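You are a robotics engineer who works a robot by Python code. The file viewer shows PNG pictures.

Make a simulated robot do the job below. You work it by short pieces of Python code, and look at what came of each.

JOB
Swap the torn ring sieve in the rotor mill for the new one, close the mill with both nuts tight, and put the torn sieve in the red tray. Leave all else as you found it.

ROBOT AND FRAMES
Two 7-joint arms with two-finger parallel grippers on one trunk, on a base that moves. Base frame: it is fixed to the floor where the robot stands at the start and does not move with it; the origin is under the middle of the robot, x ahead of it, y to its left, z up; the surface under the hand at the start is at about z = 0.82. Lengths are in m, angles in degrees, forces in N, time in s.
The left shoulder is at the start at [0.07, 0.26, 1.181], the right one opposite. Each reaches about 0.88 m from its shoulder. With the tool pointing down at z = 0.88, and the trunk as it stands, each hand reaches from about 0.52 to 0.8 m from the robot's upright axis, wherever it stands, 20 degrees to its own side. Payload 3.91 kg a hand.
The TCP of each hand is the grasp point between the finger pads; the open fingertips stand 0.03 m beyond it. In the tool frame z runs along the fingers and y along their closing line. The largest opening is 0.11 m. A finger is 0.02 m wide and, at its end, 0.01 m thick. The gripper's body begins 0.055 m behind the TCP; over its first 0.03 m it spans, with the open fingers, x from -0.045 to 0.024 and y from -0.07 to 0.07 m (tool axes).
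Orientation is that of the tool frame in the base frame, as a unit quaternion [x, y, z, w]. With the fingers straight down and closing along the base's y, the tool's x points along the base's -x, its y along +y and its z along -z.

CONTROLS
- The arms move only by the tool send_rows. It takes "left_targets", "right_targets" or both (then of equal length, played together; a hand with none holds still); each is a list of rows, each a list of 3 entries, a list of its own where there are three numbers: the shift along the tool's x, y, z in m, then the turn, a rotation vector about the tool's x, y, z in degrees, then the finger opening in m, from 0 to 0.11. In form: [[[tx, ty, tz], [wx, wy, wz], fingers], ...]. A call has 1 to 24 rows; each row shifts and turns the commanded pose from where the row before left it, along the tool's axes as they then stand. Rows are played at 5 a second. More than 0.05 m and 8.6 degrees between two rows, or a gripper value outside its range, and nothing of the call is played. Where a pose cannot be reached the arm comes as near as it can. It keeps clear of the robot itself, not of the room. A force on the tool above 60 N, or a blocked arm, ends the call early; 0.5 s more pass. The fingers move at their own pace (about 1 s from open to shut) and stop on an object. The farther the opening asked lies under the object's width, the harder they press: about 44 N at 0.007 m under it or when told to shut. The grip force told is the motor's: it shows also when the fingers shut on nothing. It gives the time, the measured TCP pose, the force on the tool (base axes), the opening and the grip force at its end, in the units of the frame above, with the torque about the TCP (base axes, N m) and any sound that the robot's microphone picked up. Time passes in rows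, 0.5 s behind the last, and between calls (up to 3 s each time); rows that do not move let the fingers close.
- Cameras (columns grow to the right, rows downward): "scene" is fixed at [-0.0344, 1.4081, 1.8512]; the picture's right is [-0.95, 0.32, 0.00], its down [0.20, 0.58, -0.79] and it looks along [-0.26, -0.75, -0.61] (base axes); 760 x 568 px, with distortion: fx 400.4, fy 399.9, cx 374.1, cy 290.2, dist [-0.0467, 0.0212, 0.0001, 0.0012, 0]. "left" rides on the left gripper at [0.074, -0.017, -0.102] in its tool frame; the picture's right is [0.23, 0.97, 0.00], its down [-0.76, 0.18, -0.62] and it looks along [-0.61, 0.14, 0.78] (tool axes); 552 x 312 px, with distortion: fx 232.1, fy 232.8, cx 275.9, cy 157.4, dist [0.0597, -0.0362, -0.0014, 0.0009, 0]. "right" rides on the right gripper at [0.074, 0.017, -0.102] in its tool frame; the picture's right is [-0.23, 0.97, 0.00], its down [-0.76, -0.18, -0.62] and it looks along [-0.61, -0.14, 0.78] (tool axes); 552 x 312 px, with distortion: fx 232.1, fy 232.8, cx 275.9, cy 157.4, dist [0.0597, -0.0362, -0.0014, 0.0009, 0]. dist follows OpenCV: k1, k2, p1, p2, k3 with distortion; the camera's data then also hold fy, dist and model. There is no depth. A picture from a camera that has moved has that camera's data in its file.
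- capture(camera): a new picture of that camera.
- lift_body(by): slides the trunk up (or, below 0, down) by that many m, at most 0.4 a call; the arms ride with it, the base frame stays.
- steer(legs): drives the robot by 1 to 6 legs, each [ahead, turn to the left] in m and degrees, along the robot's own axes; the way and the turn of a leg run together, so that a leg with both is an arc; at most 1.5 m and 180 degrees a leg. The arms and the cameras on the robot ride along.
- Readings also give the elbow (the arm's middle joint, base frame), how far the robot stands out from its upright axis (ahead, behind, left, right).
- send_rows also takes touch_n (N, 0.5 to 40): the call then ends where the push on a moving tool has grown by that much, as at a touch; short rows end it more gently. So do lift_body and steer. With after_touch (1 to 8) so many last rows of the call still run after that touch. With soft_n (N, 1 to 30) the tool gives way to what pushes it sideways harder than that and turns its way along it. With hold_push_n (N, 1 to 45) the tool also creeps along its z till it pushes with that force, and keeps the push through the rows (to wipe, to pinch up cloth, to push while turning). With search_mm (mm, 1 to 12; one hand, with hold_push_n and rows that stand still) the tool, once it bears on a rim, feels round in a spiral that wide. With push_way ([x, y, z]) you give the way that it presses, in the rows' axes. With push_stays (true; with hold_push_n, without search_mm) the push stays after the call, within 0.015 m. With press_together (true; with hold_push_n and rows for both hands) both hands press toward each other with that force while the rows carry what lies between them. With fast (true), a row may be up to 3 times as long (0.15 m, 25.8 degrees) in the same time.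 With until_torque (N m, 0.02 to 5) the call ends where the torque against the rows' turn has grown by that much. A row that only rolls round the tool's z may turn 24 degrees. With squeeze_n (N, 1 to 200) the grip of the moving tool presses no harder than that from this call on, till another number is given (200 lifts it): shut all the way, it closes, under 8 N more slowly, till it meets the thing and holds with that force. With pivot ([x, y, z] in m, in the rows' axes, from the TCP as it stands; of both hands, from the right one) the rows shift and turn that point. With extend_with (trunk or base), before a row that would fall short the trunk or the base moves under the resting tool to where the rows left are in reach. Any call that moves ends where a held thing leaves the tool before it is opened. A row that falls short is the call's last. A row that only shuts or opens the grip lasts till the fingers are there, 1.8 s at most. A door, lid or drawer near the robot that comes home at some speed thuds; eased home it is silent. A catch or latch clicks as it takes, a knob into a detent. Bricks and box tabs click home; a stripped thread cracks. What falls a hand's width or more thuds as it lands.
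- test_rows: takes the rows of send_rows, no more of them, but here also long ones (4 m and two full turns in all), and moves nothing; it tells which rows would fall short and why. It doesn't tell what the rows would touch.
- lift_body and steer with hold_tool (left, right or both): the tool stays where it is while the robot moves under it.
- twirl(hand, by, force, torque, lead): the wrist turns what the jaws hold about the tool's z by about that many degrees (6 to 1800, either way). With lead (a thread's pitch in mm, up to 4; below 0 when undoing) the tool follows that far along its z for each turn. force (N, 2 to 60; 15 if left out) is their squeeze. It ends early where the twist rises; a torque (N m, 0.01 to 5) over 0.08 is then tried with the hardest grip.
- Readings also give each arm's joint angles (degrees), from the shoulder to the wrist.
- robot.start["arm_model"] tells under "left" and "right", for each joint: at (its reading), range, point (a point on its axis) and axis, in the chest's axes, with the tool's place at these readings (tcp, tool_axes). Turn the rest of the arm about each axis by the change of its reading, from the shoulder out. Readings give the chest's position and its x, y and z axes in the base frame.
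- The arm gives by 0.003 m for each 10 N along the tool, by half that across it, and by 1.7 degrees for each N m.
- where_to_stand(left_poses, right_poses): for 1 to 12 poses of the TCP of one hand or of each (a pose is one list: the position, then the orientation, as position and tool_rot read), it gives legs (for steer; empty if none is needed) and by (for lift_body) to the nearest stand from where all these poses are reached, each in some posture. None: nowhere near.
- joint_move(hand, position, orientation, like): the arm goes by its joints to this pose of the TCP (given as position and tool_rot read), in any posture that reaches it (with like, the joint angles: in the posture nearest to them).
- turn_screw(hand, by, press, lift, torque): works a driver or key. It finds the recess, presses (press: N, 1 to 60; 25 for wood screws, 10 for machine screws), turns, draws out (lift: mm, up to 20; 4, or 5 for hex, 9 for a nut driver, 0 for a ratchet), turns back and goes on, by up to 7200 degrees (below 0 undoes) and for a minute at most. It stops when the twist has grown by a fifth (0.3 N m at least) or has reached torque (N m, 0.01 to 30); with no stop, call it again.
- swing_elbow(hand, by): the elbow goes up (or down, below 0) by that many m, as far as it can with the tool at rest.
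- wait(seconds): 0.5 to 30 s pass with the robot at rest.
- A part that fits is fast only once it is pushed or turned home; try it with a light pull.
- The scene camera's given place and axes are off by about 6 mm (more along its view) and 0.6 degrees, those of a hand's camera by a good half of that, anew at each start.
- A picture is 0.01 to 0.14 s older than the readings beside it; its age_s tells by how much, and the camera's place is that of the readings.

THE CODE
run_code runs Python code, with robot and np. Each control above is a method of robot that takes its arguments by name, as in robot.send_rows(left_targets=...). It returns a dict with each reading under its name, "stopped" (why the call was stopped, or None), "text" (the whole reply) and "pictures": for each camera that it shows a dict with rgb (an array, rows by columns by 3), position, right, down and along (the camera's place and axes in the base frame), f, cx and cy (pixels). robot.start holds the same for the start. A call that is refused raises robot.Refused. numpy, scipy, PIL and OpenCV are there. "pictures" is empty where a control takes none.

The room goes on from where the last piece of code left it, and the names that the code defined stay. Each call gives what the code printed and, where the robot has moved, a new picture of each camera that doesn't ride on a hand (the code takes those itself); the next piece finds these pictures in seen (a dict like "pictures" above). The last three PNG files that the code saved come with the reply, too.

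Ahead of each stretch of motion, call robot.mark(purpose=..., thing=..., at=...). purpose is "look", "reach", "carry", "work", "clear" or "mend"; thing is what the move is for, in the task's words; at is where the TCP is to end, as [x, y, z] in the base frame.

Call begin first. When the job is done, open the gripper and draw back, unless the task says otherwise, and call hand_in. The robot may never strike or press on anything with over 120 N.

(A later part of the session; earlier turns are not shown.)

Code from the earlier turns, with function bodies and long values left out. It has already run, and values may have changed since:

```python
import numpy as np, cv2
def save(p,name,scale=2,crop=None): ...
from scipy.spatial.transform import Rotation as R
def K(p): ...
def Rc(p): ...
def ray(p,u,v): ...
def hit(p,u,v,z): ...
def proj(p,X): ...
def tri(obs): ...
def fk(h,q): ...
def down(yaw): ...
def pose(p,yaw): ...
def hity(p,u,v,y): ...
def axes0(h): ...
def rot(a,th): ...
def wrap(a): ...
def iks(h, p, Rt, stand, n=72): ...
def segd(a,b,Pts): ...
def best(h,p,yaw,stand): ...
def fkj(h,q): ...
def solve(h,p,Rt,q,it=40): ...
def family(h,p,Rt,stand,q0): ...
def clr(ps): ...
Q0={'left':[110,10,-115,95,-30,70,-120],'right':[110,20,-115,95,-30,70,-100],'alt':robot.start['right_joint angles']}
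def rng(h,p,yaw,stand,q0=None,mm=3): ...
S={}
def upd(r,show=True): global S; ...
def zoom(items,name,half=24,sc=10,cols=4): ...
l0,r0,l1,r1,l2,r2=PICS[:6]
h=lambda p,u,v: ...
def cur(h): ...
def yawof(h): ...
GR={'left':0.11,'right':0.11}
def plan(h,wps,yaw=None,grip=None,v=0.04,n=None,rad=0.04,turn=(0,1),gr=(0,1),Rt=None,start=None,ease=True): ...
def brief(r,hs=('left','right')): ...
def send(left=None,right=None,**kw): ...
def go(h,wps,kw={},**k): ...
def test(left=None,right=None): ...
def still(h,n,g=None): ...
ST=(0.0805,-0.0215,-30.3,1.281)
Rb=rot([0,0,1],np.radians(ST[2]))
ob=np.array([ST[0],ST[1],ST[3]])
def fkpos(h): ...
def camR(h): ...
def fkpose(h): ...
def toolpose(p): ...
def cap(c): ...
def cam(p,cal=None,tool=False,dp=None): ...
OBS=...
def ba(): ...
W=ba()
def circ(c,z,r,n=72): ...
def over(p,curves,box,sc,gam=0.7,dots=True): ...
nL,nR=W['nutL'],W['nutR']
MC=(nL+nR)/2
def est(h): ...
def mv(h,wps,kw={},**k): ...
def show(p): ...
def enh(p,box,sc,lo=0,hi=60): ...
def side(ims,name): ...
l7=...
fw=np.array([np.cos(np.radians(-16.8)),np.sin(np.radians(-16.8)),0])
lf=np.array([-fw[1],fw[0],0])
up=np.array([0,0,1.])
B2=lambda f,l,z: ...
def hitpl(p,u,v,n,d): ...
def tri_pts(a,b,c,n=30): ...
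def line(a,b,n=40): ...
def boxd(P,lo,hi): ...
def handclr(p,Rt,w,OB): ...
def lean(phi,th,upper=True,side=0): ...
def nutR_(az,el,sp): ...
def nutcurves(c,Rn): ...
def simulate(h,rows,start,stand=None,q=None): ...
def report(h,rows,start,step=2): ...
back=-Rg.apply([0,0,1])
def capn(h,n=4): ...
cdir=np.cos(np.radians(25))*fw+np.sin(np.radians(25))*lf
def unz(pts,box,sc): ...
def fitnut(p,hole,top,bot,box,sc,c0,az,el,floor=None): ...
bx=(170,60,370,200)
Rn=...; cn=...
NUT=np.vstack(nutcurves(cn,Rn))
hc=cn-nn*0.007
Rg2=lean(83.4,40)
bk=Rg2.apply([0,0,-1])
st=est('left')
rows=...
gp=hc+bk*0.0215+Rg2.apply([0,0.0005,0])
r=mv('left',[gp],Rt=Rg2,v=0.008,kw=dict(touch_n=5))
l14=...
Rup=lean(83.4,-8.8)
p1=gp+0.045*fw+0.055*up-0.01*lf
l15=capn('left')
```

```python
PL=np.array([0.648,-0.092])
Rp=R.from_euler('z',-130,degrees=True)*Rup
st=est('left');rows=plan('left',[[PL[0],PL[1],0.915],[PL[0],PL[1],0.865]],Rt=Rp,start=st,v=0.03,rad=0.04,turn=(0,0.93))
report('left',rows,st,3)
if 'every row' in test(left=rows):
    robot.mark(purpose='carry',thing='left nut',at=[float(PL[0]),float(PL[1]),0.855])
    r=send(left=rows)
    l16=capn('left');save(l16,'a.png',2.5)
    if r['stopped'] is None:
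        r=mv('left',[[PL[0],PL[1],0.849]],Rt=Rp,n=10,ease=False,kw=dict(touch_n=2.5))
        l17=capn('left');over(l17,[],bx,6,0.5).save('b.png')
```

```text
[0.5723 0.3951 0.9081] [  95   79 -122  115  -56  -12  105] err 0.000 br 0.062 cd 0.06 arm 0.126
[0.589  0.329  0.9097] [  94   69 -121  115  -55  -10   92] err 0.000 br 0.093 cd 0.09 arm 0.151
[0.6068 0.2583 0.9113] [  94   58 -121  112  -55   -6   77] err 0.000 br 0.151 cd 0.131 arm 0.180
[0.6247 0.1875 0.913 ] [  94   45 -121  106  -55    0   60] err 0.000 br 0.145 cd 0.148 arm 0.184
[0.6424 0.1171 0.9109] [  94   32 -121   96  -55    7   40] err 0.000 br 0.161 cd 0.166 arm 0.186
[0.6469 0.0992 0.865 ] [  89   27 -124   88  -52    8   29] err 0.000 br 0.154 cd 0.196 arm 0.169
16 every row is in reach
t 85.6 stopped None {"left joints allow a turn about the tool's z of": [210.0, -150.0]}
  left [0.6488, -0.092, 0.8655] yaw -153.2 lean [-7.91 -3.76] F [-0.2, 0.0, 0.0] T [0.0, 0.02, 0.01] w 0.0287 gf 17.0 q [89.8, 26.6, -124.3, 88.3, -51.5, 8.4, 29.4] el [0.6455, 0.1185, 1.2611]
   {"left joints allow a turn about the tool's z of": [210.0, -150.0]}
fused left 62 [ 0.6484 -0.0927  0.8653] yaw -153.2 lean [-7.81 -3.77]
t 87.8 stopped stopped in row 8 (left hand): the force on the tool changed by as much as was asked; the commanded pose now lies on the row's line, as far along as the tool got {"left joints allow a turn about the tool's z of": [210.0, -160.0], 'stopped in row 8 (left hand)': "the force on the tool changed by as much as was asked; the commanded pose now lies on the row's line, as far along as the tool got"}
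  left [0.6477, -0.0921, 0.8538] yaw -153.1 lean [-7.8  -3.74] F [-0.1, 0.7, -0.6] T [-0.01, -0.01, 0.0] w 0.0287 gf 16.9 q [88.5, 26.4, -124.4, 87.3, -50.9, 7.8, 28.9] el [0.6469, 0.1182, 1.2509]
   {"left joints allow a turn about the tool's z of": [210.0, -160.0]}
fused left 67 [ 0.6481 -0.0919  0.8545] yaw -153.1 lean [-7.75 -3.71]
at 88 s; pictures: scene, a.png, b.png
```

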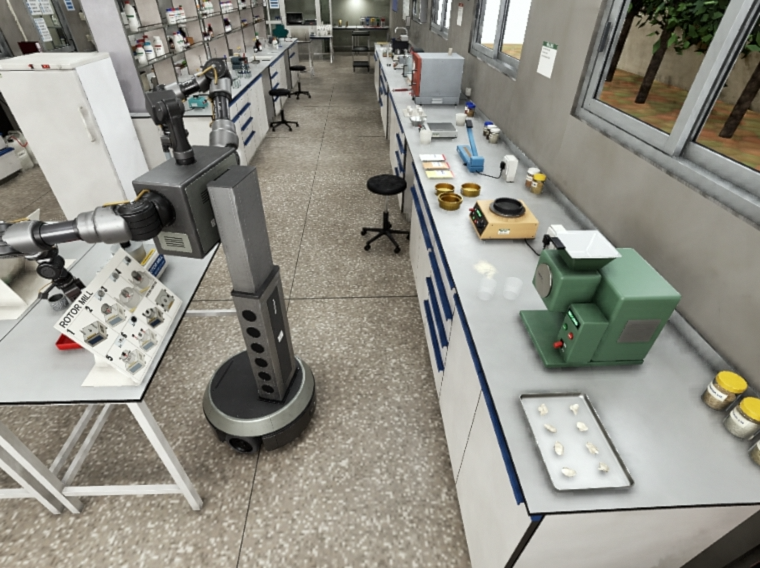

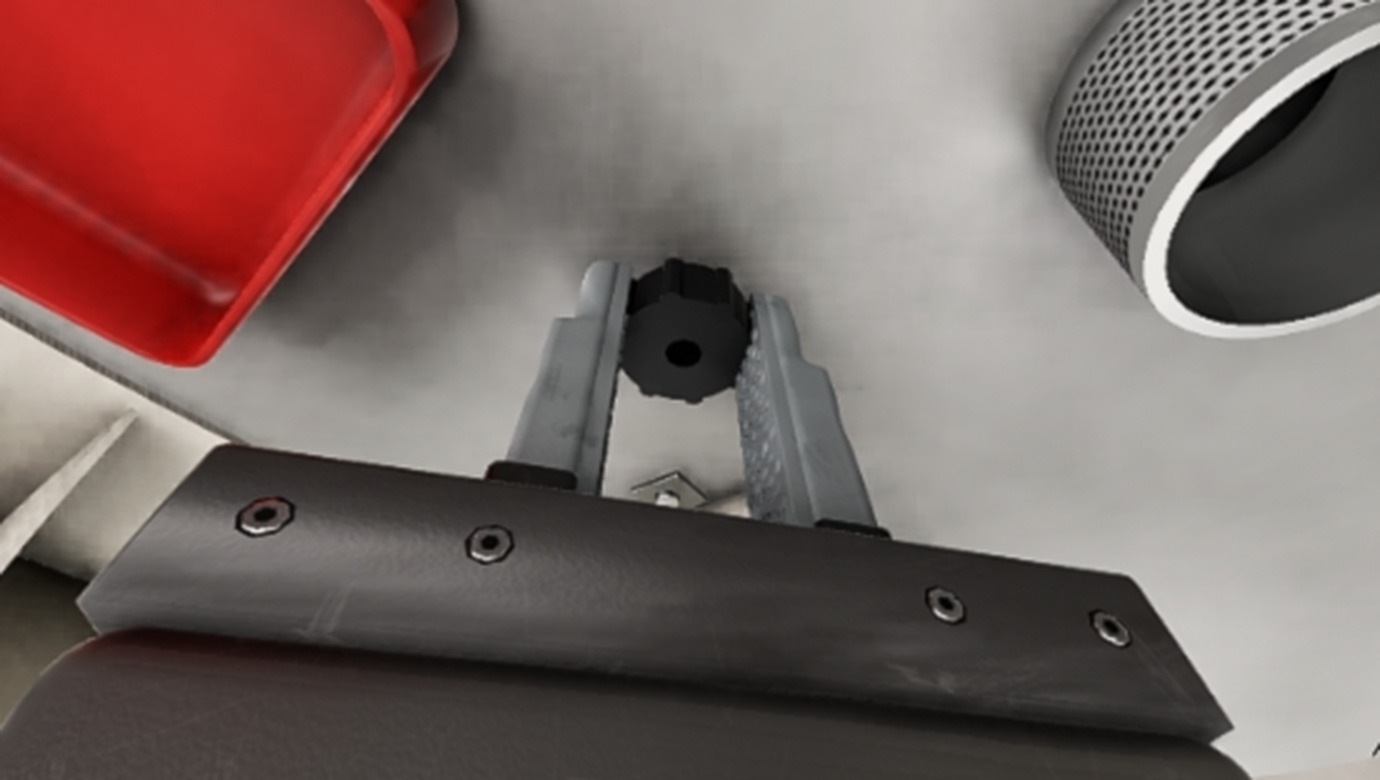

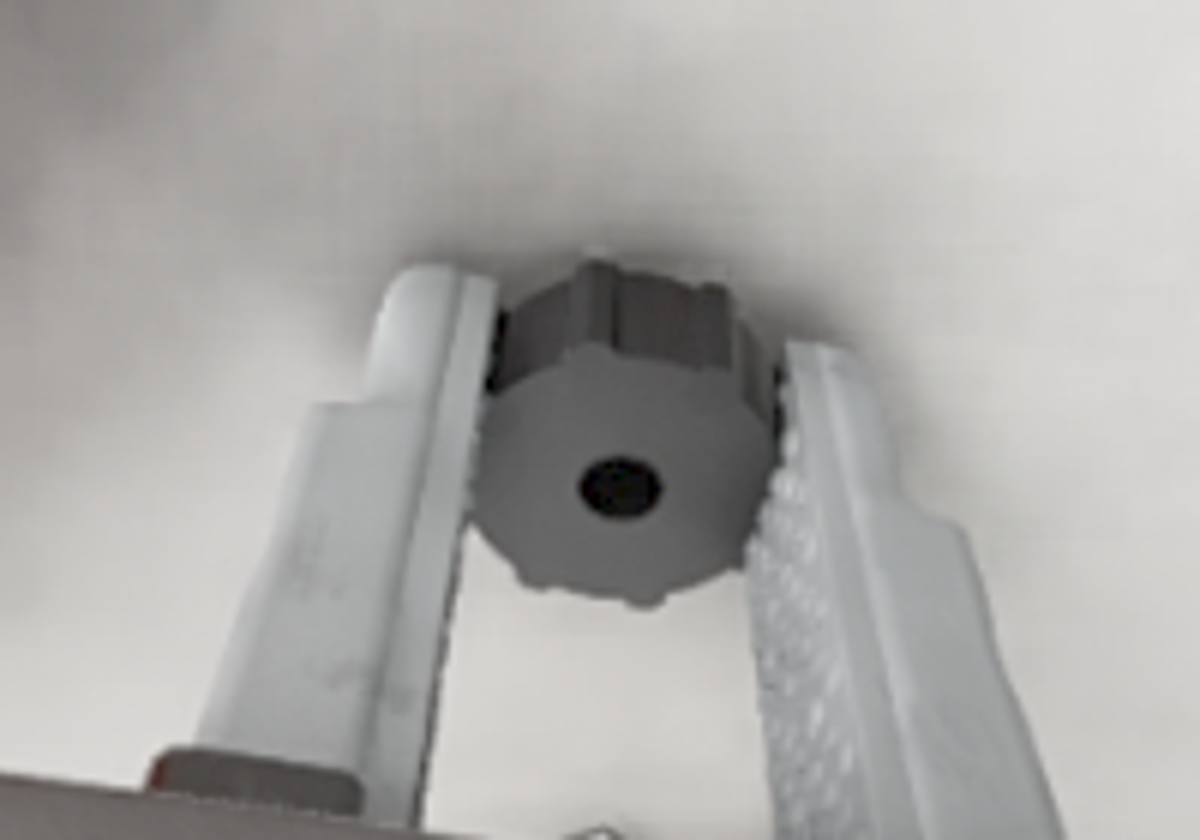

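```python
WL=[0.635,-0.15,1.05]
robot.mark(purpose='clear',thing='left nut',at=WL)
st=est('left');GR['left']=0.085
rows=still('left',1,0.06)+plan('left',[st[0]+[0.004,0.002,0.05],WL],yaw=200,start=st,turn=(0.3,1),rad=0.03)
send(left=rows)
l18=capn('left');save(l18,'a.png',2.5)
MILL=np.vstack([circ(nR,1.007,.018,12),circ(MC,1.014,.019,12),circ(MC,.985,.062,24)]+[[MC*[1,1,0]+a*fw+b*lf+0.93*up for a in np.linspace(-.1,.1,9) for b in np.linspace(-.11,.11,9)]])
q0=np.array(S['right_joint angles'])
for tp in ([0.38,-0.50,1.08],[0.36,-0.54,1.06],[0.40,-0.47,1.09],[0.42,-0.42,1.09],[0.441,-0.36,1.09],[0.30,-0.56,1.10]):
    F=family('right',tp,down(60).as_matrix(),ST,Q0['right'])
    for j3 in (-140,-125,-110):
        q1=min(F,key=lambda f:abs(f[0][2]-j3)+0.1*abs(f[0][4]+57))[0].copy();q1[6]=wrap(q1[6]);zz=[];cl=[]
        for s in np.linspace(0,1,21):
            tc,Rm,ps,J=fkj('right',q0+s*(q1-q0));zz.append((Rb@tc+ob)[2]);cl.append(handclr(Rb@tc+ob,R.from_matrix(Rb@Rm),0.11,MILL).min())
        print(tp,np.round(q1),'sink %.3f clr %.3f'%(tp[2]-min(zz),min(cl)))
```

```text
t 90.4 stopped None {"left joints allow a turn about the tool's z of": [220.0, -140.0]}
  left [0.6335, -0.1497, 1.049] yaw -160.2 lean [ 0.02 -0.11] F [0.5, 0.7, 0.0] T [-0.01, 0.0, 0.01] w 0.0847 gf 0.0 q [110.1, 19.5, -117.3, 97.6, -67.3, 16.0, 36.8] el [0.6242, 0.0802, 1.392]
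   {"left joints allow a turn about the tool's z of": [220.0, -140.0]}
fused left 72 [ 0.6336 -0.1494  1.0501] yaw -160.2 lean [ 0.09 -0.15]
[0.38, -0.5, 1.08] [ 128.   27. -140.  112.  -50.   20.   77.] sink 0.045 clr 0.095
[0.38, -0.5, 1.08] [ 119.   33. -124.  111.  -65.   17.   74.] sink 0.045 clr 0.117
[0.38, -0.5, 1.08] [ 112.   36. -111.  110.  -77.   14.   72.] sink 0.046 clr 0.135
[0.36, -0.54, 1.06] [ 125.   33. -141.  111.  -53.   17.   70.] sink 0.048 clr 0.108
[0.36, -0.54, 1.06] [ 117.   39. -124.  109.  -67.   14.   67.] sink 0.044 clr 0.137
[0.36, -0.54, 1.06] [ 109.   42. -110.  108.  -78.   11.   65.] sink 0.042 clr 0.156
[0.4, -0.47, 1.09] [ 129.   21. -141.  112.  -46.   22.   83.] sink 0.042 clr 0.057
[0.4, -0.47, 1.09] [ 121.   27. -125.  111.  -62.   19.   79.] sink 0.044 clr 0.091
[0.4, -0.47, 1.09] [ 112.   31. -109.  109.  -77.   15.   76.] sink 0.048 clr 0.108
[0.42, -0.42, 1.09] [ 130.   13. -141.  112.  -41.   23.   91.] sink 0.031 clr 0.010
[0.42, -0.42, 1.09] [ 122.   20. -126.  111.  -57.   20.   87.] sink 0.034 clr 0.048
[0.42, -0.42, 1.09] [ 113.   24. -110.  110.  -73.   16.   84.] sink 0.042 clr 0.073
[0.441, -0.36, 1.09] [ 131.    4. -140.  111.  -35.   24.  100.] sink 0.021 clr 0.014
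[0.441, -0.36, 1.09] [ 123.   11. -126.  110.  -53.   21.   96.] sink 0.021 clr 0.014
[0.441, -0.36, 1.09] [ 114.   15. -111.  109.  -69.   17.   92.] sink 0.034 clr 0.033
[0.3, -0.56, 1.1] [ 133.   43. -140.  118.  -60.   18.   66.] sink 0.056 clr 0.163
[0.3, -0.56, 1.1] [ 126.   48. -127.  118.  -72.   17.   65.] sink 0.052 clr 0.185
[0.3, -0.56, 1.1] [ 115.   51. -109.  117.  -84.   14.   63.] sink 0.047 clr 0.209
at 90 s; pictures: scene, a.png
```

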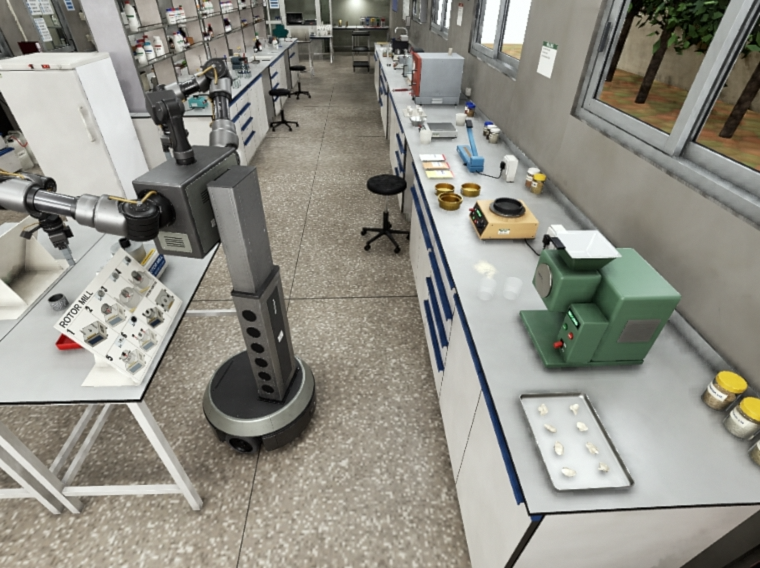

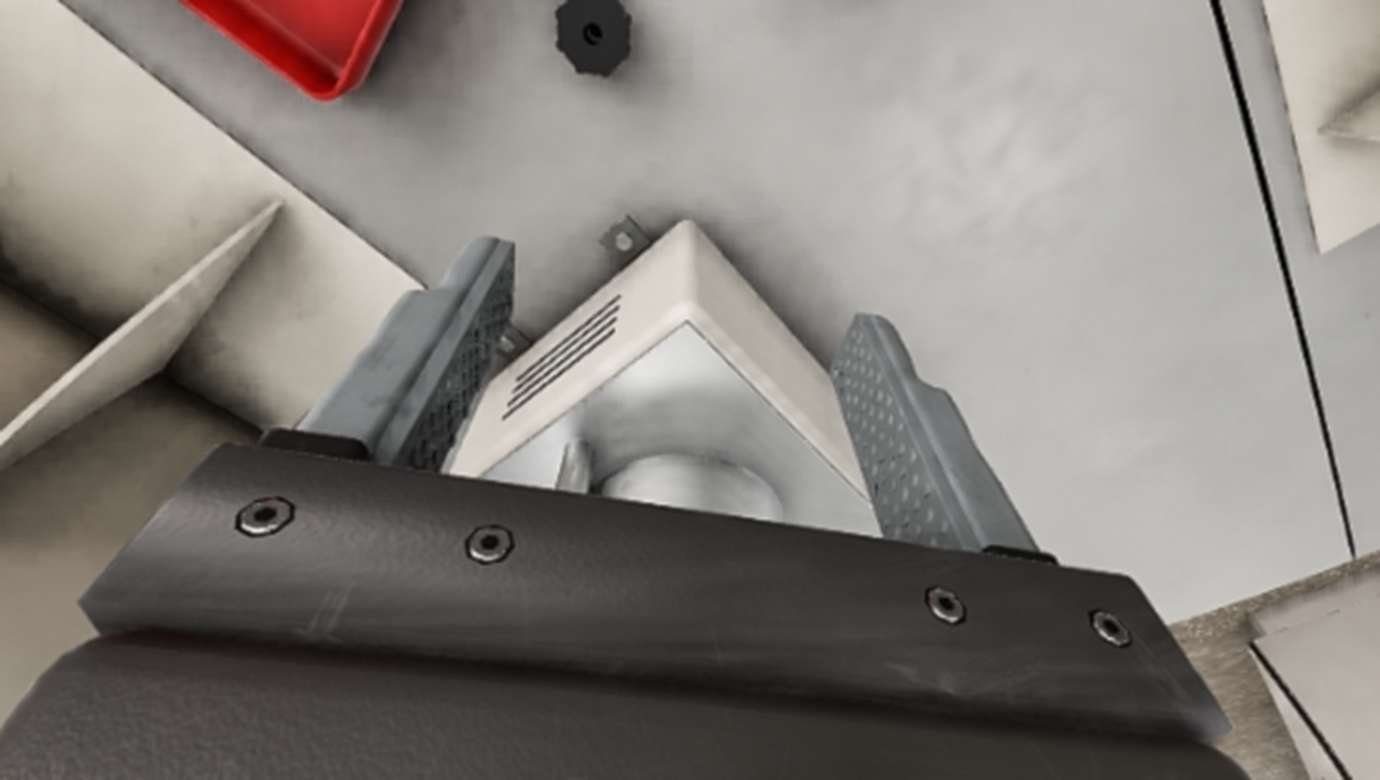

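```python
c2=cam(l2);an=[]
for uv in [(254.8,63),(262.5,59.7),(266.2,48),(241.8,51.5),(246,60),(245.5,38.5)]:
    d=hit(c2,*uv,1.0063)-nR;an.append(np.degrees(np.arctan2(d[1],d[0])))
rib=np.degrees(np.angle(np.exp(8j*np.radians(an)).mean()))/8%45;print(np.round(an)%45,rib)
yR=rib+22.5
tp=[0.412,-0.44,1.085]
robot.mark(purpose='reach',thing='right nut',at=[float(nR[0]),float(nR[1]),1.019])
try:
    r=upd(robot.joint_move(hand='right',position=tp,orientation=down(yR).as_quat().tolist(),like=[121,22,-125,111,-59,19,94]),False);brief(r)
    r5=capn('right');save(r5,'a.png',2)
    if r['stopped'] is None:
        mv('right',[[nR[0],nR[1],1.08],[nR[0],nR[1],1.055]],yaw=yR,grip=0.05,v=0.03,rad=0.03)
        r6=capn('right');over(r6,[circ(nR,1.0063,.016),circ(nR,1.0063,.0043,24)],(180,60,380,200),6).save('b.png')
except robot.Refused as e: print('refused',e)
```

```text
[26. 24. 37. 33. 28. 20.] 27.86225622890074
refused it found no way there; nothing moved
at 90 s; pictures: scene
```

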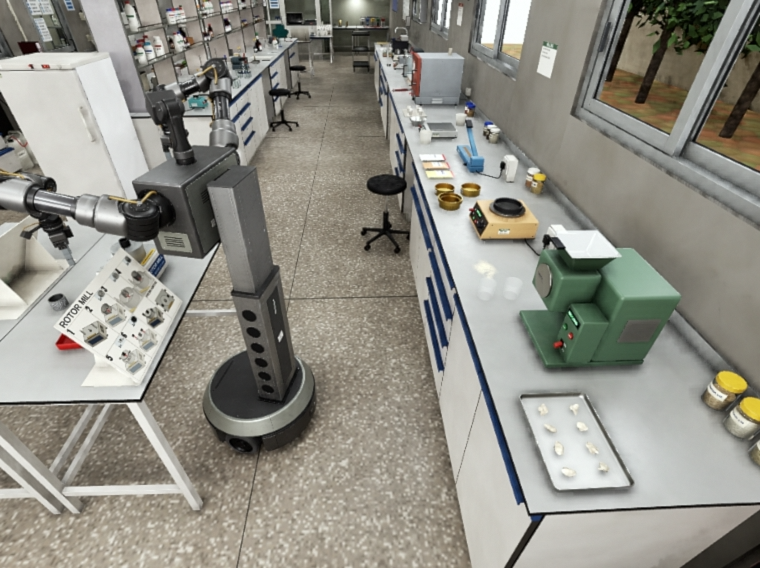

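```python
st=est('right')
rows=plan('right',[[nR[0],nR[1],1.08]],yaw=yR,grip=0.05,start=st)
t_=test(right=rows)
for p,Rt,g,q,ps,e in simulate('right',rows,st): print(p,np.round(q),round(e,3))
```

```text
12 right hand would fall short: row 8, 9, 10, 11, 12 (row 8: joint 1, 2, 5 at its end (1 is at the shoulder); short by 0.026 m and 5.0 degrees; another posture of the arm reaches the last pose; with extend_with the robot looks for a place from which the rows are in reach)
[ 0.2197 -0.5672  1.2156] [-17. 137.  23. 124. -61.  35. 147.] 0.0
[ 0.2374 -0.5484  1.2047] [-20. 139.  26. 126. -57.  33. 147.] 0.0
[ 0.2596 -0.5249  1.1912] [-24. 142.  29. 127. -54.  31. 145.] 0.0
[ 0.2817 -0.5014  1.1776] [-29. 145.  33. 128. -51.  29. 144.] 0.0
[ 0.3039 -0.4779  1.1641] [-37. 145.  44. 128. -56.  26. 141.] 0.0
[ 0.3261 -0.4544  1.1505] [-47. 145.  57. 127. -65.  24. 137.] 0.004
[ 0.3482 -0.4309  1.1369] [-60. 145.  73. 125. -76.  21. 132.] 0.028
[ 0.3704 -0.4073  1.1234] [-64. 145.  78. 122. -78.  18. 127.] 0.108
[ 0.3926 -0.3838  1.1098] [-64. 145.  76. 120. -75.  17. 122.] 0.201
[ 0.4148 -0.3603  1.0963] [-64. 145.  74. 118. -73.  15. 116.] 0.291
[ 0.4325 -0.3415  1.0854] [-64. 145.  73. 116. -71.  14. 112.] 0.361
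[ 0.4414 -0.3321  1.08  ] [-64. 145.  73. 115. -70.  14. 110.] 0.395
at 90 s; pictures: scene
```

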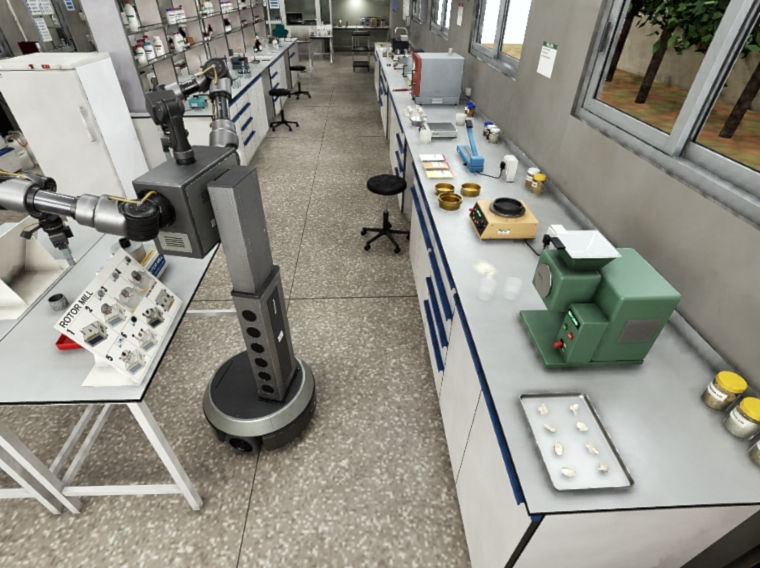

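```python
cands=[]
for tp in ([0.44,-0.42,1.08],[0.48,-0.42,1.08],[0.52,-0.42,1.09],[0.46,-0.46,1.05],[0.50,-0.46,1.05],[0.44,-0.48,1.02],[0.48,-0.50,1.0],[0.47,-0.35,1.14],[0.45,-0.33,1.16],[0.44,-0.52,0.96]):
    F=family('right',tp,down(yR).as_matrix(),ST,Q0['right']);o=[]
    for j3 in (-140,-125,-110):
        q1=min(F,key=lambda f:abs(f[0][2]-j3)+0.1*abs(f[0][4]+57))[0].copy();q1[6]=wrap(q1[6]);zz=[];cl=[];dv=[]
        for s in np.linspace(0,1,21):
            tc,Rm,ps,J=fkj('right',q0+s*(q1-q0));X=Rb@tc+ob;zz.append(X[2]);cl.append(handclr(X,R.from_matrix(Rb@Rm),0.11,MILL).min());dv.append(segd(st[0],np.array(tp),X[None]))
        o.append('sink %.3f clr %.3f dev %.2f'%(tp[2]-min(zz),min(cl),max(dv)))
        if j3==-125: cands.append((tp,q1))
    print(tp,o)
```

```text
[0.44, -0.42, 1.08] ['sink 0.033 clr 0.012 dev 0.12', 'sink 0.035 clr 0.045 dev 0.13', 'sink 0.044 clr 0.049 dev 0.14']
[0.48, -0.42, 1.08] ['sink 0.042 clr 0.025 dev 0.13', 'sink 0.048 clr 0.027 dev 0.14', 'sink 0.056 clr 0.030 dev 0.15']
[0.52, -0.42, 1.09] ['sink 0.060 clr 0.024 dev 0.14', 'sink 0.068 clr 0.024 dev 0.15', 'sink 0.077 clr 0.028 dev 0.17']
[0.46, -0.46, 1.05] ['sink 0.044 clr 0.018 dev 0.14', 'sink 0.044 clr 0.031 dev 0.15', 'sink 0.048 clr 0.048 dev 0.16']
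[0.5, -0.46, 1.05] ['sink 0.057 clr 0.000 dev 0.15', 'sink 0.058 clr 0.015 dev 0.16', 'sink 0.063 clr 0.038 dev 0.18']
[0.44, -0.48, 1.02] ['sink 0.039 clr 0.044 dev 0.14', 'sink 0.037 clr 0.059 dev 0.15', 'sink 0.038 clr 0.077 dev 0.16']
[0.48, -0.5, 1.0] ['sink 0.053 clr 0.022 dev 0.16', 'sink 0.049 clr 0.047 dev 0.17', 'sink 0.049 clr 0.072 dev 0.18']
[0.47, -0.35, 1.14] ['sink 0.039 clr 0.044 dev 0.10', 'sink 0.050 clr 0.045 dev 0.11', 'sink 0.061 clr 0.061 dev 0.12']
[0.45, -0.33, 1.16] ['sink 0.038 clr 0.069 dev 0.09', 'sink 0.048 clr 0.068 dev 0.10', 'sink 0.059 clr 0.073 dev 0.11']
[0.44, -0.52, 0.96] ['sink 0.040 clr 0.030 dev 0.16', 'sink 0.034 clr 0.068 dev 0.17', 'sink 0.031 clr 0.093 dev 0.18']
at 90 s; pictures: none, as the robot has not moved
```

```python
F=family('right',[0.42,-0.41,1.12],down(yR).as_matrix(),ST,Q0['right'])
q1=min(F,key=lambda f:abs(f[0][2]+122)+0.1*abs(f[0][4]+57))[0].copy();q1[6]=wrap(q1[6])
path=[]
for s in np.linspace(0,1,21):
    q=q0+s*(q1-q0);tc,Rm,ps,J=fkj('right',q);X=Rb@tc+ob;path.append((s,q,X,R.from_matrix(Rb@Rm),handclr(X,R.from_matrix(Rb@Rm),0.11,MILL).min()))
for s,q,X,Rt,cl in path[8::2]: print(round(s,2),np.round(q),X,cl)
robot.mark(purpose='reach',thing='right nut',at=[float(nR[0]),float(nR[1]),1.019])
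for i in (17,15,13):
    s,q,X,Rt,cl=path[i]
    try:
        r=upd(robot.joint_move(hand='right',position=X.tolist(),orientation=Rt.as_quat().tolist(),like=q.tolist()),False);brief(r,['right']);break
    except robot.Refused as e: print(s,'refused',e)
r5=capn('right');save(r5,'a.png',2)
```

```text
0.4 [ 41.  89. -37. 119. -61.  31. 128.] [ 0.2124 -0.5729  1.0946] 0.269
0.5 [ 55.  78. -51. 117. -61.  30. 123.] [ 0.2718 -0.5239  1.078 ] 0.201
0.6 [ 69.  66. -66. 116. -60.  28. 118.] [ 0.327  -0.4668  1.0766] 0.143
0.7 [ 83.  54. -80. 115. -60.  27. 113.] [ 0.3673 -0.4138  1.0818] 0.094
0.8 [ 97.  43. -95. 114. -60.  26. 108.] [ 0.392  -0.3799  1.087 ] 0.061
0.9 [ 111.   31. -109.  113.  -59.   25.  103.] [ 0.4076 -0.3773  1.095 ] 0.071
1.0 [ 125.   19. -123.  112.  -59.   23.   98.] [ 0.42 -0.41  1.12] 0.097
t 94.7 stopped None {}
  right [0.401, -0.3748, 1.0891] yaw 33.6 lean [ 2.31 26.13] F [-0.4, 0.5, -0.2] T [-0.01, 0.01, 0.01] w 0.1101 gf 0.0 q [102.3, 37.1, -98.0, 113.3, -62.7, 24.8, 105.4] el [0.1777, -0.6141, 1.3407]
fused right 77 [ 0.401  -0.3736  1.0905] yaw 33.6 lean [ 2.4  26.01]
at 95 s; pictures: scene, a.png
```

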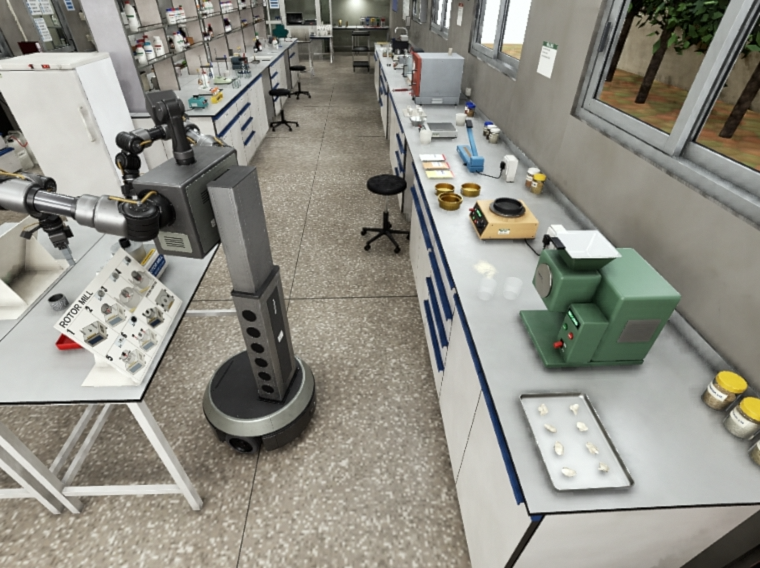

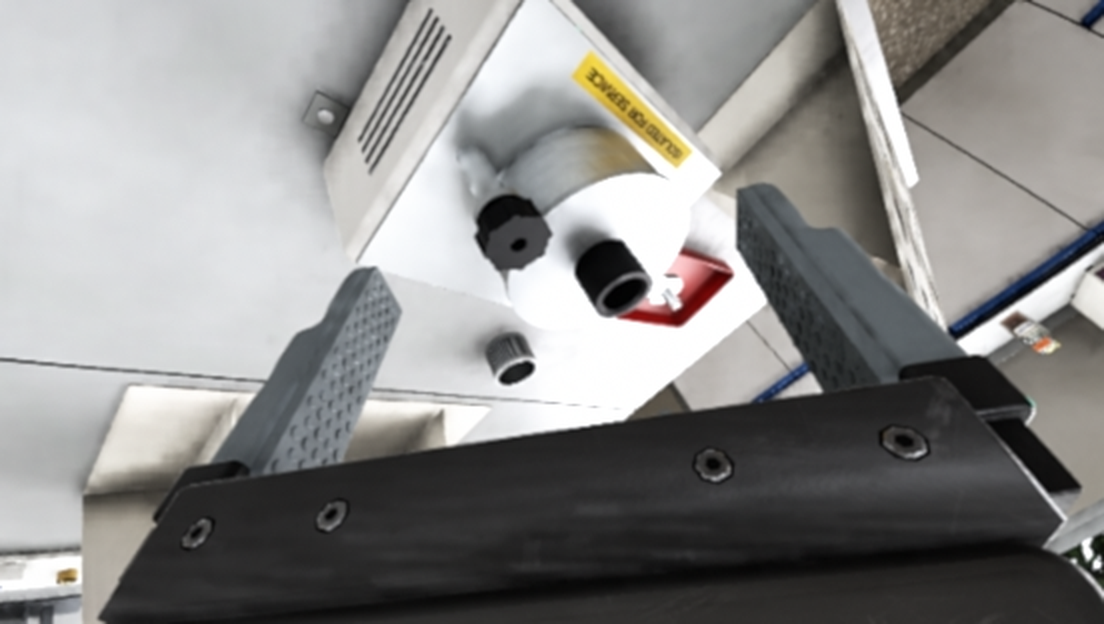

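```python
print(proj(cam(r5),nR),proj(cam(r5),W['sieve']))
st=est('right')
rows=plan('right',[[nR[0],nR[1],1.075],[nR[0],nR[1],1.045]],yaw=yR,grip=0.05,start=st,v=0.02,rad=0.03,turn=(0,0.9))
if 'every row' in test(right=rows):
    send(right=rows)
    r6=capn('right');over(r6,[circ(nR,1.0063,.016),circ(nR,1.0063,.0043,24)],(180,60,380,200),6).save('b.png')
over(r5,[circ(nR,1.0063,.016),circ(nR,1.0063,.0043,24),circ(nL,1.0,.004,24),circ(nL,.985,.004,24),circ(MC,1.014,.019)],(220,80,360,170),10).save('a.png')
over(l7,[circ(nL,1.0,.004,24),circ(nL,.985,.004,24),circ(nL,.985,.015),circ(MC,1.014,.019)],(205,35,275,105),14,1.5).save('c.png')
```

```text
[[259.1205 120.9566]] [[258.4664 185.8887]]
6 every row is in reach
t 96.4 stopped None {"right joints allow a turn about the tool's z of": [70.0, -280.0]}
  right [0.4408, -0.3337, 1.0446] yaw 50.6 lean [0.01 0.26] F [-0.3, 0.5, -0.7] T [0.03, 0.0, -0.02] w 0.0502 gf 0.1 q [108.4, 11.8, -110.5, 109.4, -68.4, 11.6, 105.7] el [0.2947, -0.5034, 1.3899]
   {"right joints allow a turn about the tool's z of": [70.0, -280.0]}
fused right 82 [ 0.4414 -0.3328  1.0454] yaw 50.6 lean [0.02 0.15]
at 96 s; pictures: scene, b.png, a.png, c.png
```

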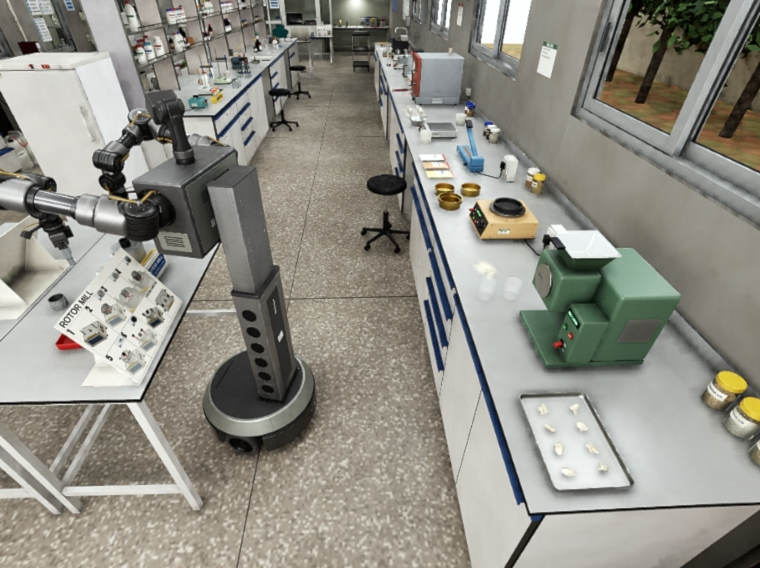

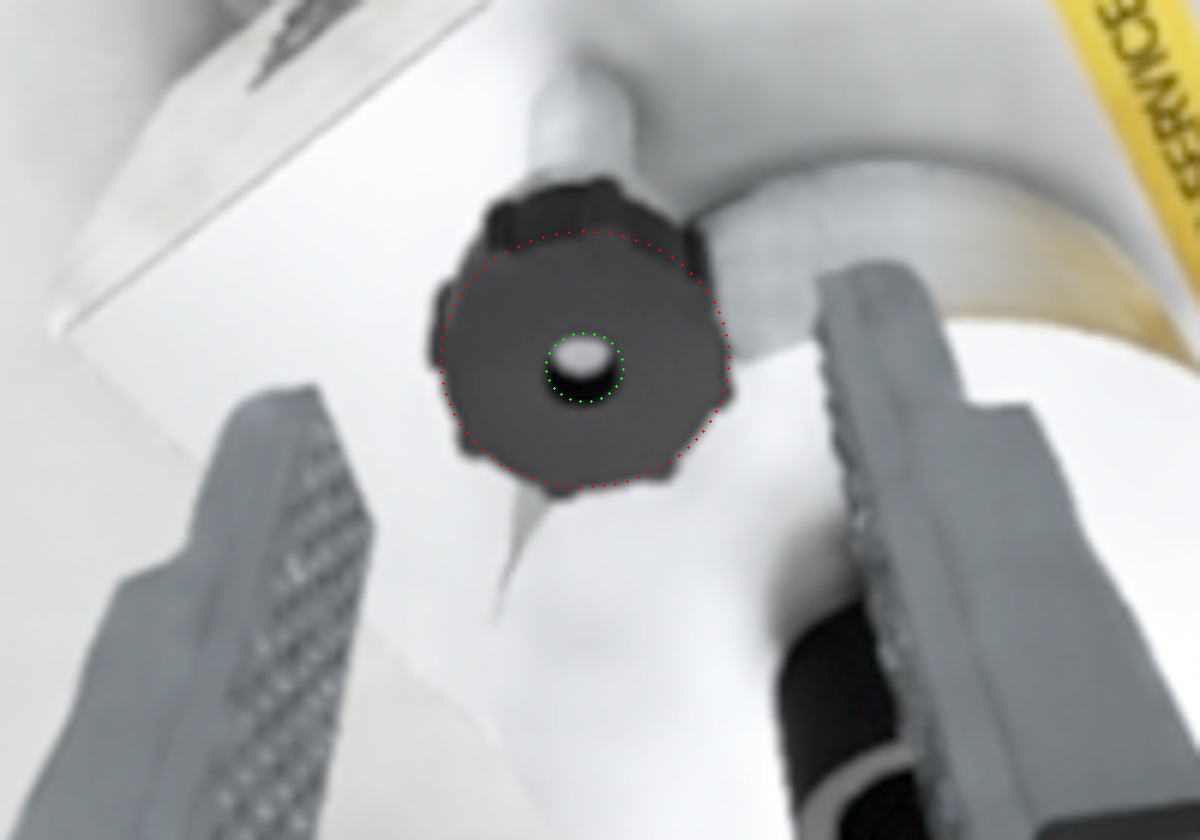

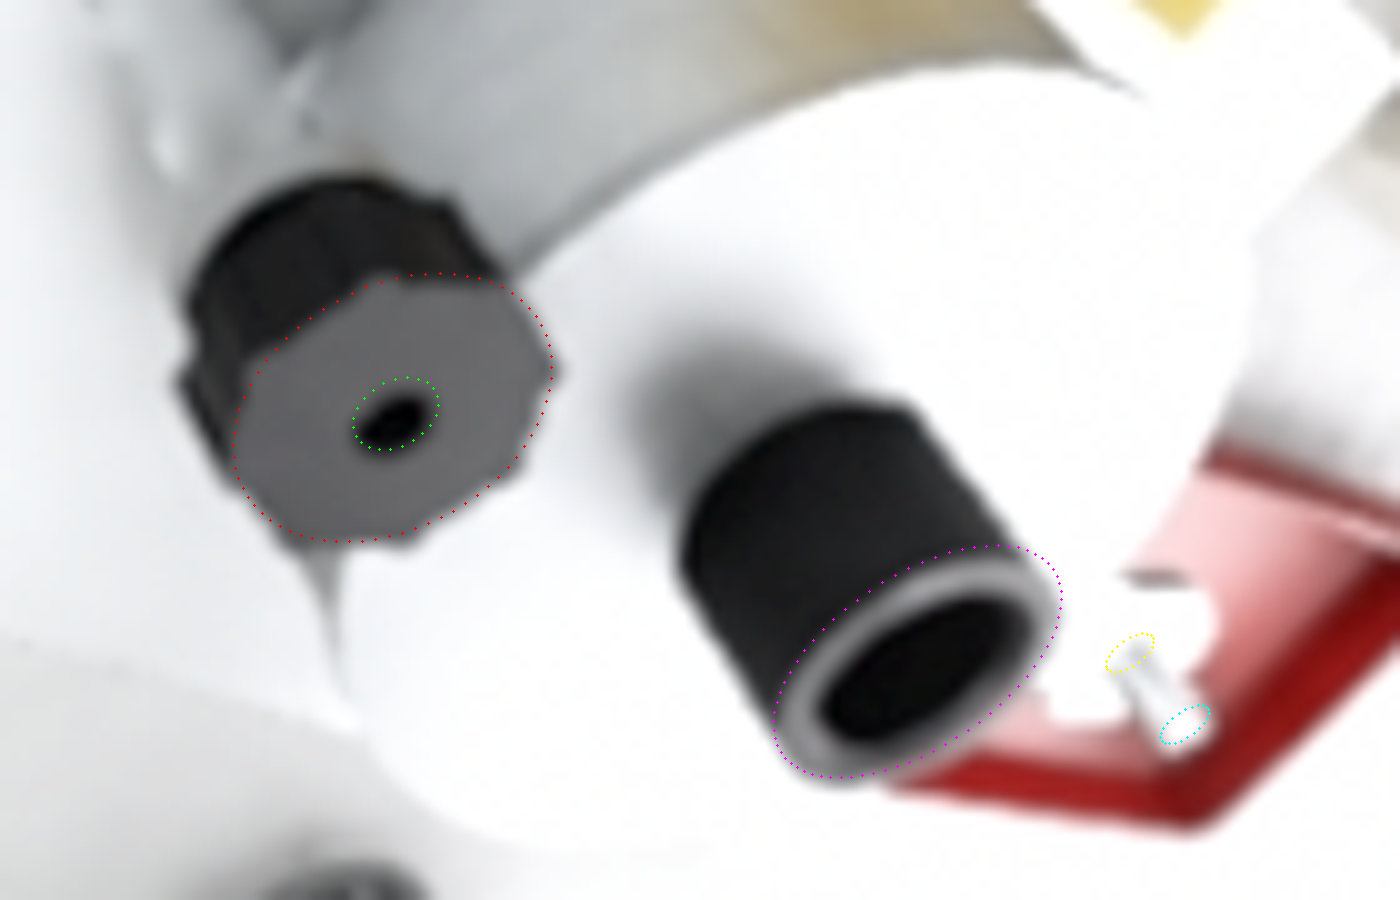

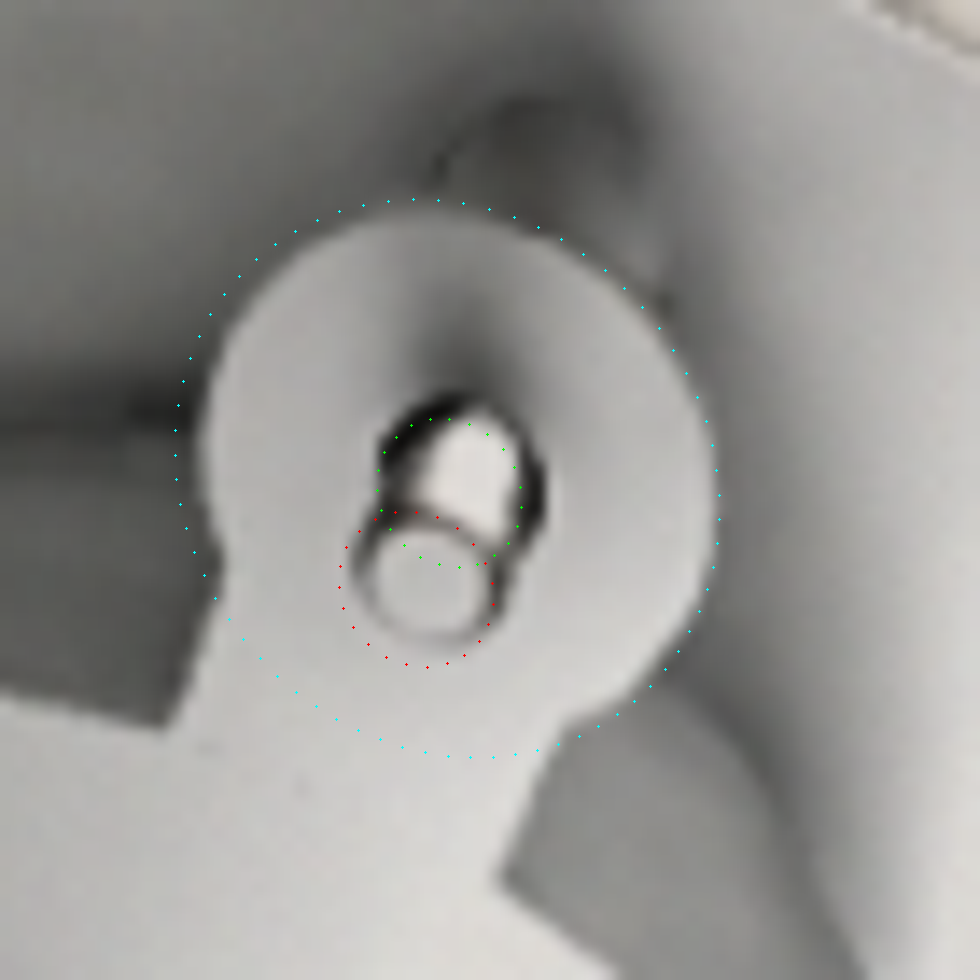

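```python
OBS['nutR']+=[(r6,276.6,121.3),(r5,258.6,122)]
mv('right',[[nR[0]+0.0004,nR[1],1.019]],yaw=yR,grip=0.044,v=0.012)
r7=capn('right',1)
bxr=(180,60,380,200)
over(r7,[circ(nR,1.0063,.016),circ(nR,1.0063,.0043,24)],bxr,6).save('a.png')
if np.linalg.norm(r7['tp'][0][:2]-nR[:2])<0.0016:
    robot.mark(purpose='work',thing='right nut',at=[float(nR[0]),float(nR[1]),1.028])
    r=upd(robot.twirl(hand='right',by=-1440,force=20,torque=1.5,lead=-1.25),False);brief(r,['right'])
    r8=capn('right');z=1.0063+r8['tp'][0][2]-r7['tp'][0][2]
    over(r8,[circ(nR,z,.016),circ(nR,z,.0043,24)],bxr,6).save('b.png')
```

```text
t 97.6 stopped None {"right joints allow a turn about the tool's z of": [70.0, -280.0]}
  right [0.441, -0.3319, 1.0184] yaw 50.2 lean [-0.1   0.21] F [0.7, -0.2, -0.3] T [-0.02, -0.02, 0.02] w 0.0438 gf 0.1 q [105.2, 11.2, -111.7, 108.5, -67.6, 8.5, 105.8] el [0.3017, -0.5055, 1.3706]
   {"right joints allow a turn about the tool's z of": [70.0, -280.0]}
fused right 87 [ 0.4412 -0.3313  1.0186] yaw 50.1 lean [-0.07  0.17]
t 141.8 stopped it has come off its thread and is still held {'fingers rolled': -1160.0, 'strokes': 7}
  right [0.4418, -0.3324, 1.0258] yaw -49.7 lean [ 0.48 -0.6 ] F [-0.3, 0.0, 0.1] T [0.0, 0.01, -0.01] w 0.0288 gf 21.8 q [106.2, 11.1, -111.1, 108.9, -68.4, 8.7, -154.0] el [0.3008, -0.5028, 1.3757]
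fused right 88 [ 0.4423 -0.3321  1.0269] yaw -49.7 lean [ 0.48 -0.54]
at 142 s; pictures: scene, a.png, b.png
```

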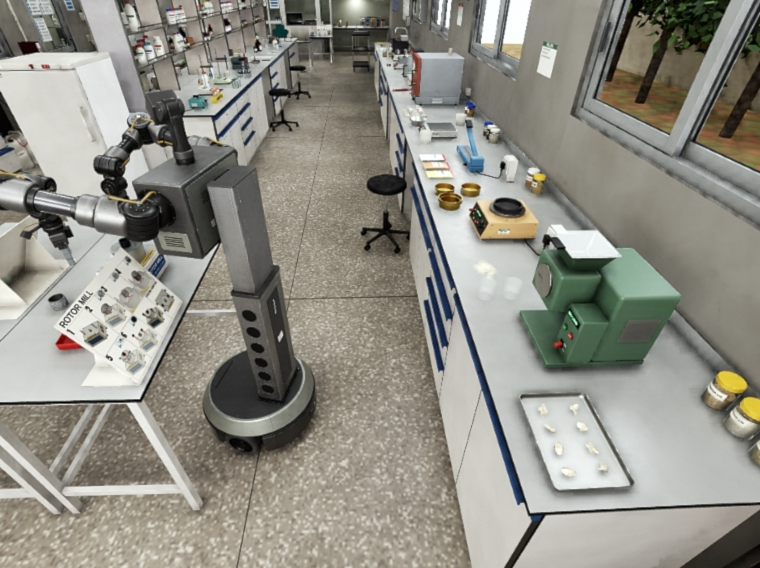

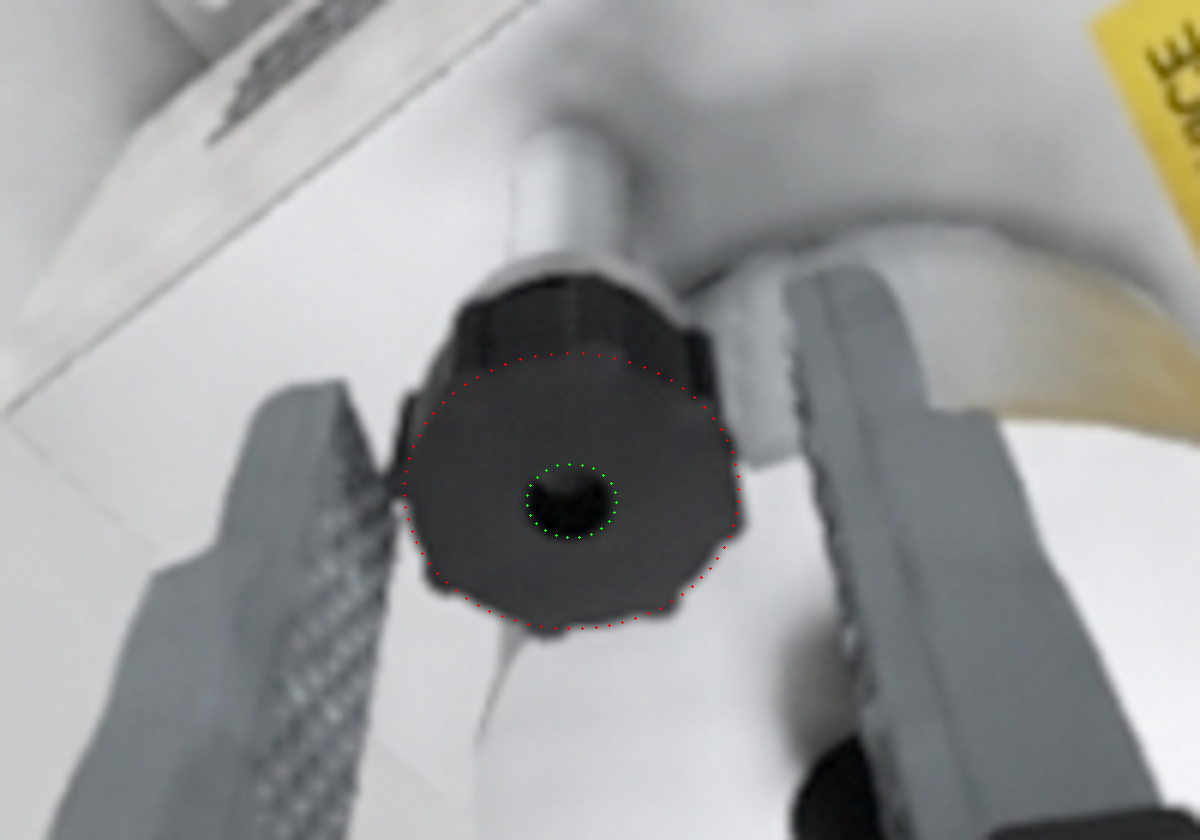

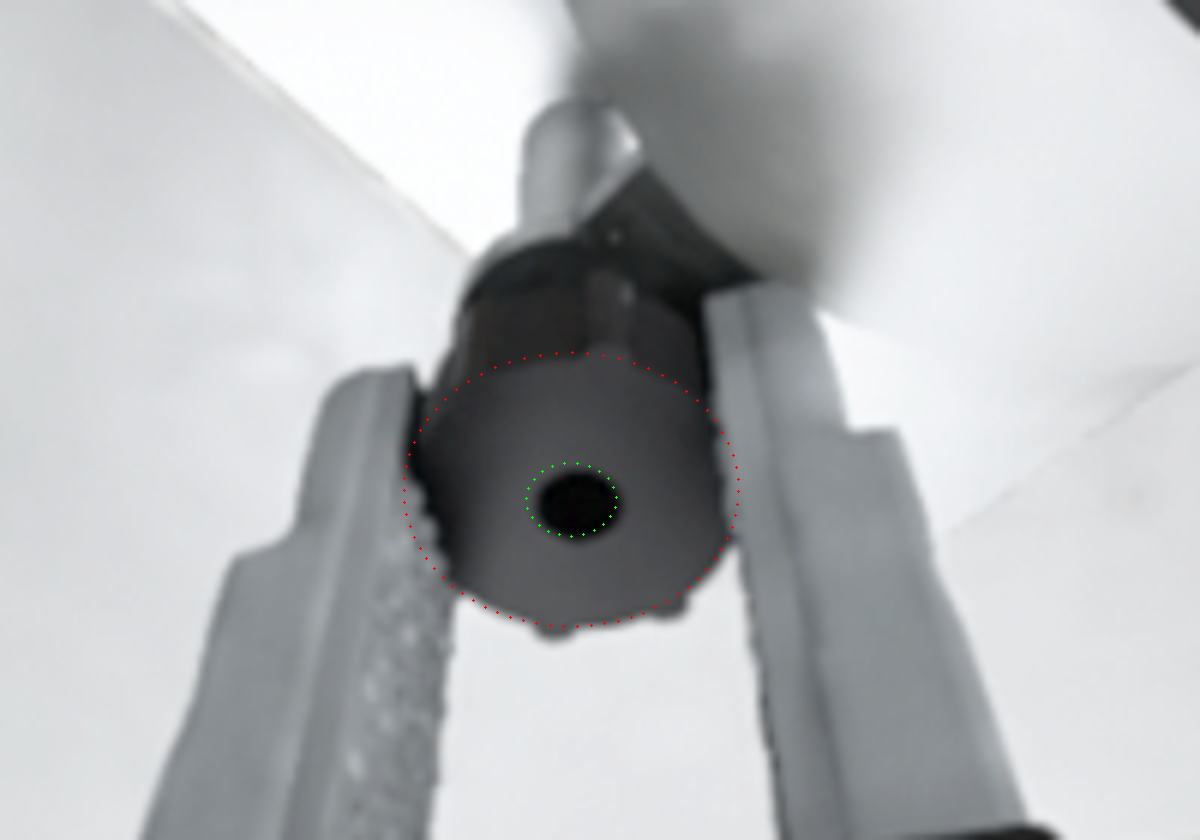

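```python
PR=np.array([0.43,-0.475])
t0,R0_=r8['tp']
rows=[[R0_.inv().apply([0,0,dz]).tolist(),[0,0,0],0.0] for dz in (0.001,0.001,0.001,0.001,0.002,0.002,0.003,0.003,0.003,0.003)]
robot.mark(purpose='carry',thing='right nut',at=[float(PR[0]),float(PR[1]),0.854])
r=send(right=rows,touch_n=6)
r9=capn('right');over(r9,[circ(nR,1.0,.004,24)],bxr,6).save('b.png')
```

```text
t 144.3 stopped None {"right joints allow a turn about the tool's z of": [320.0, -20.0]}
  right [0.4414, -0.331, 1.0457] yaw -49.7 lean [ 0.48 -0.6 ] F [-0.3, 0.3, -0.4] T [0.01, 0.01, 0.04] w 0.0286 gf 42.5 q [108.4, 11.6, -109.7, 109.7, -69.4, 11.1, -153.5] el [0.2985, -0.505, 1.3881]
   {"right joints allow a turn about the tool's z of": [320.0, -20.0]}
fused right 92 [ 0.4414 -0.3313  1.0472] yaw -49.7 lean [ 0.45 -0.53]
at 144 s; pictures: scene, b.png
```

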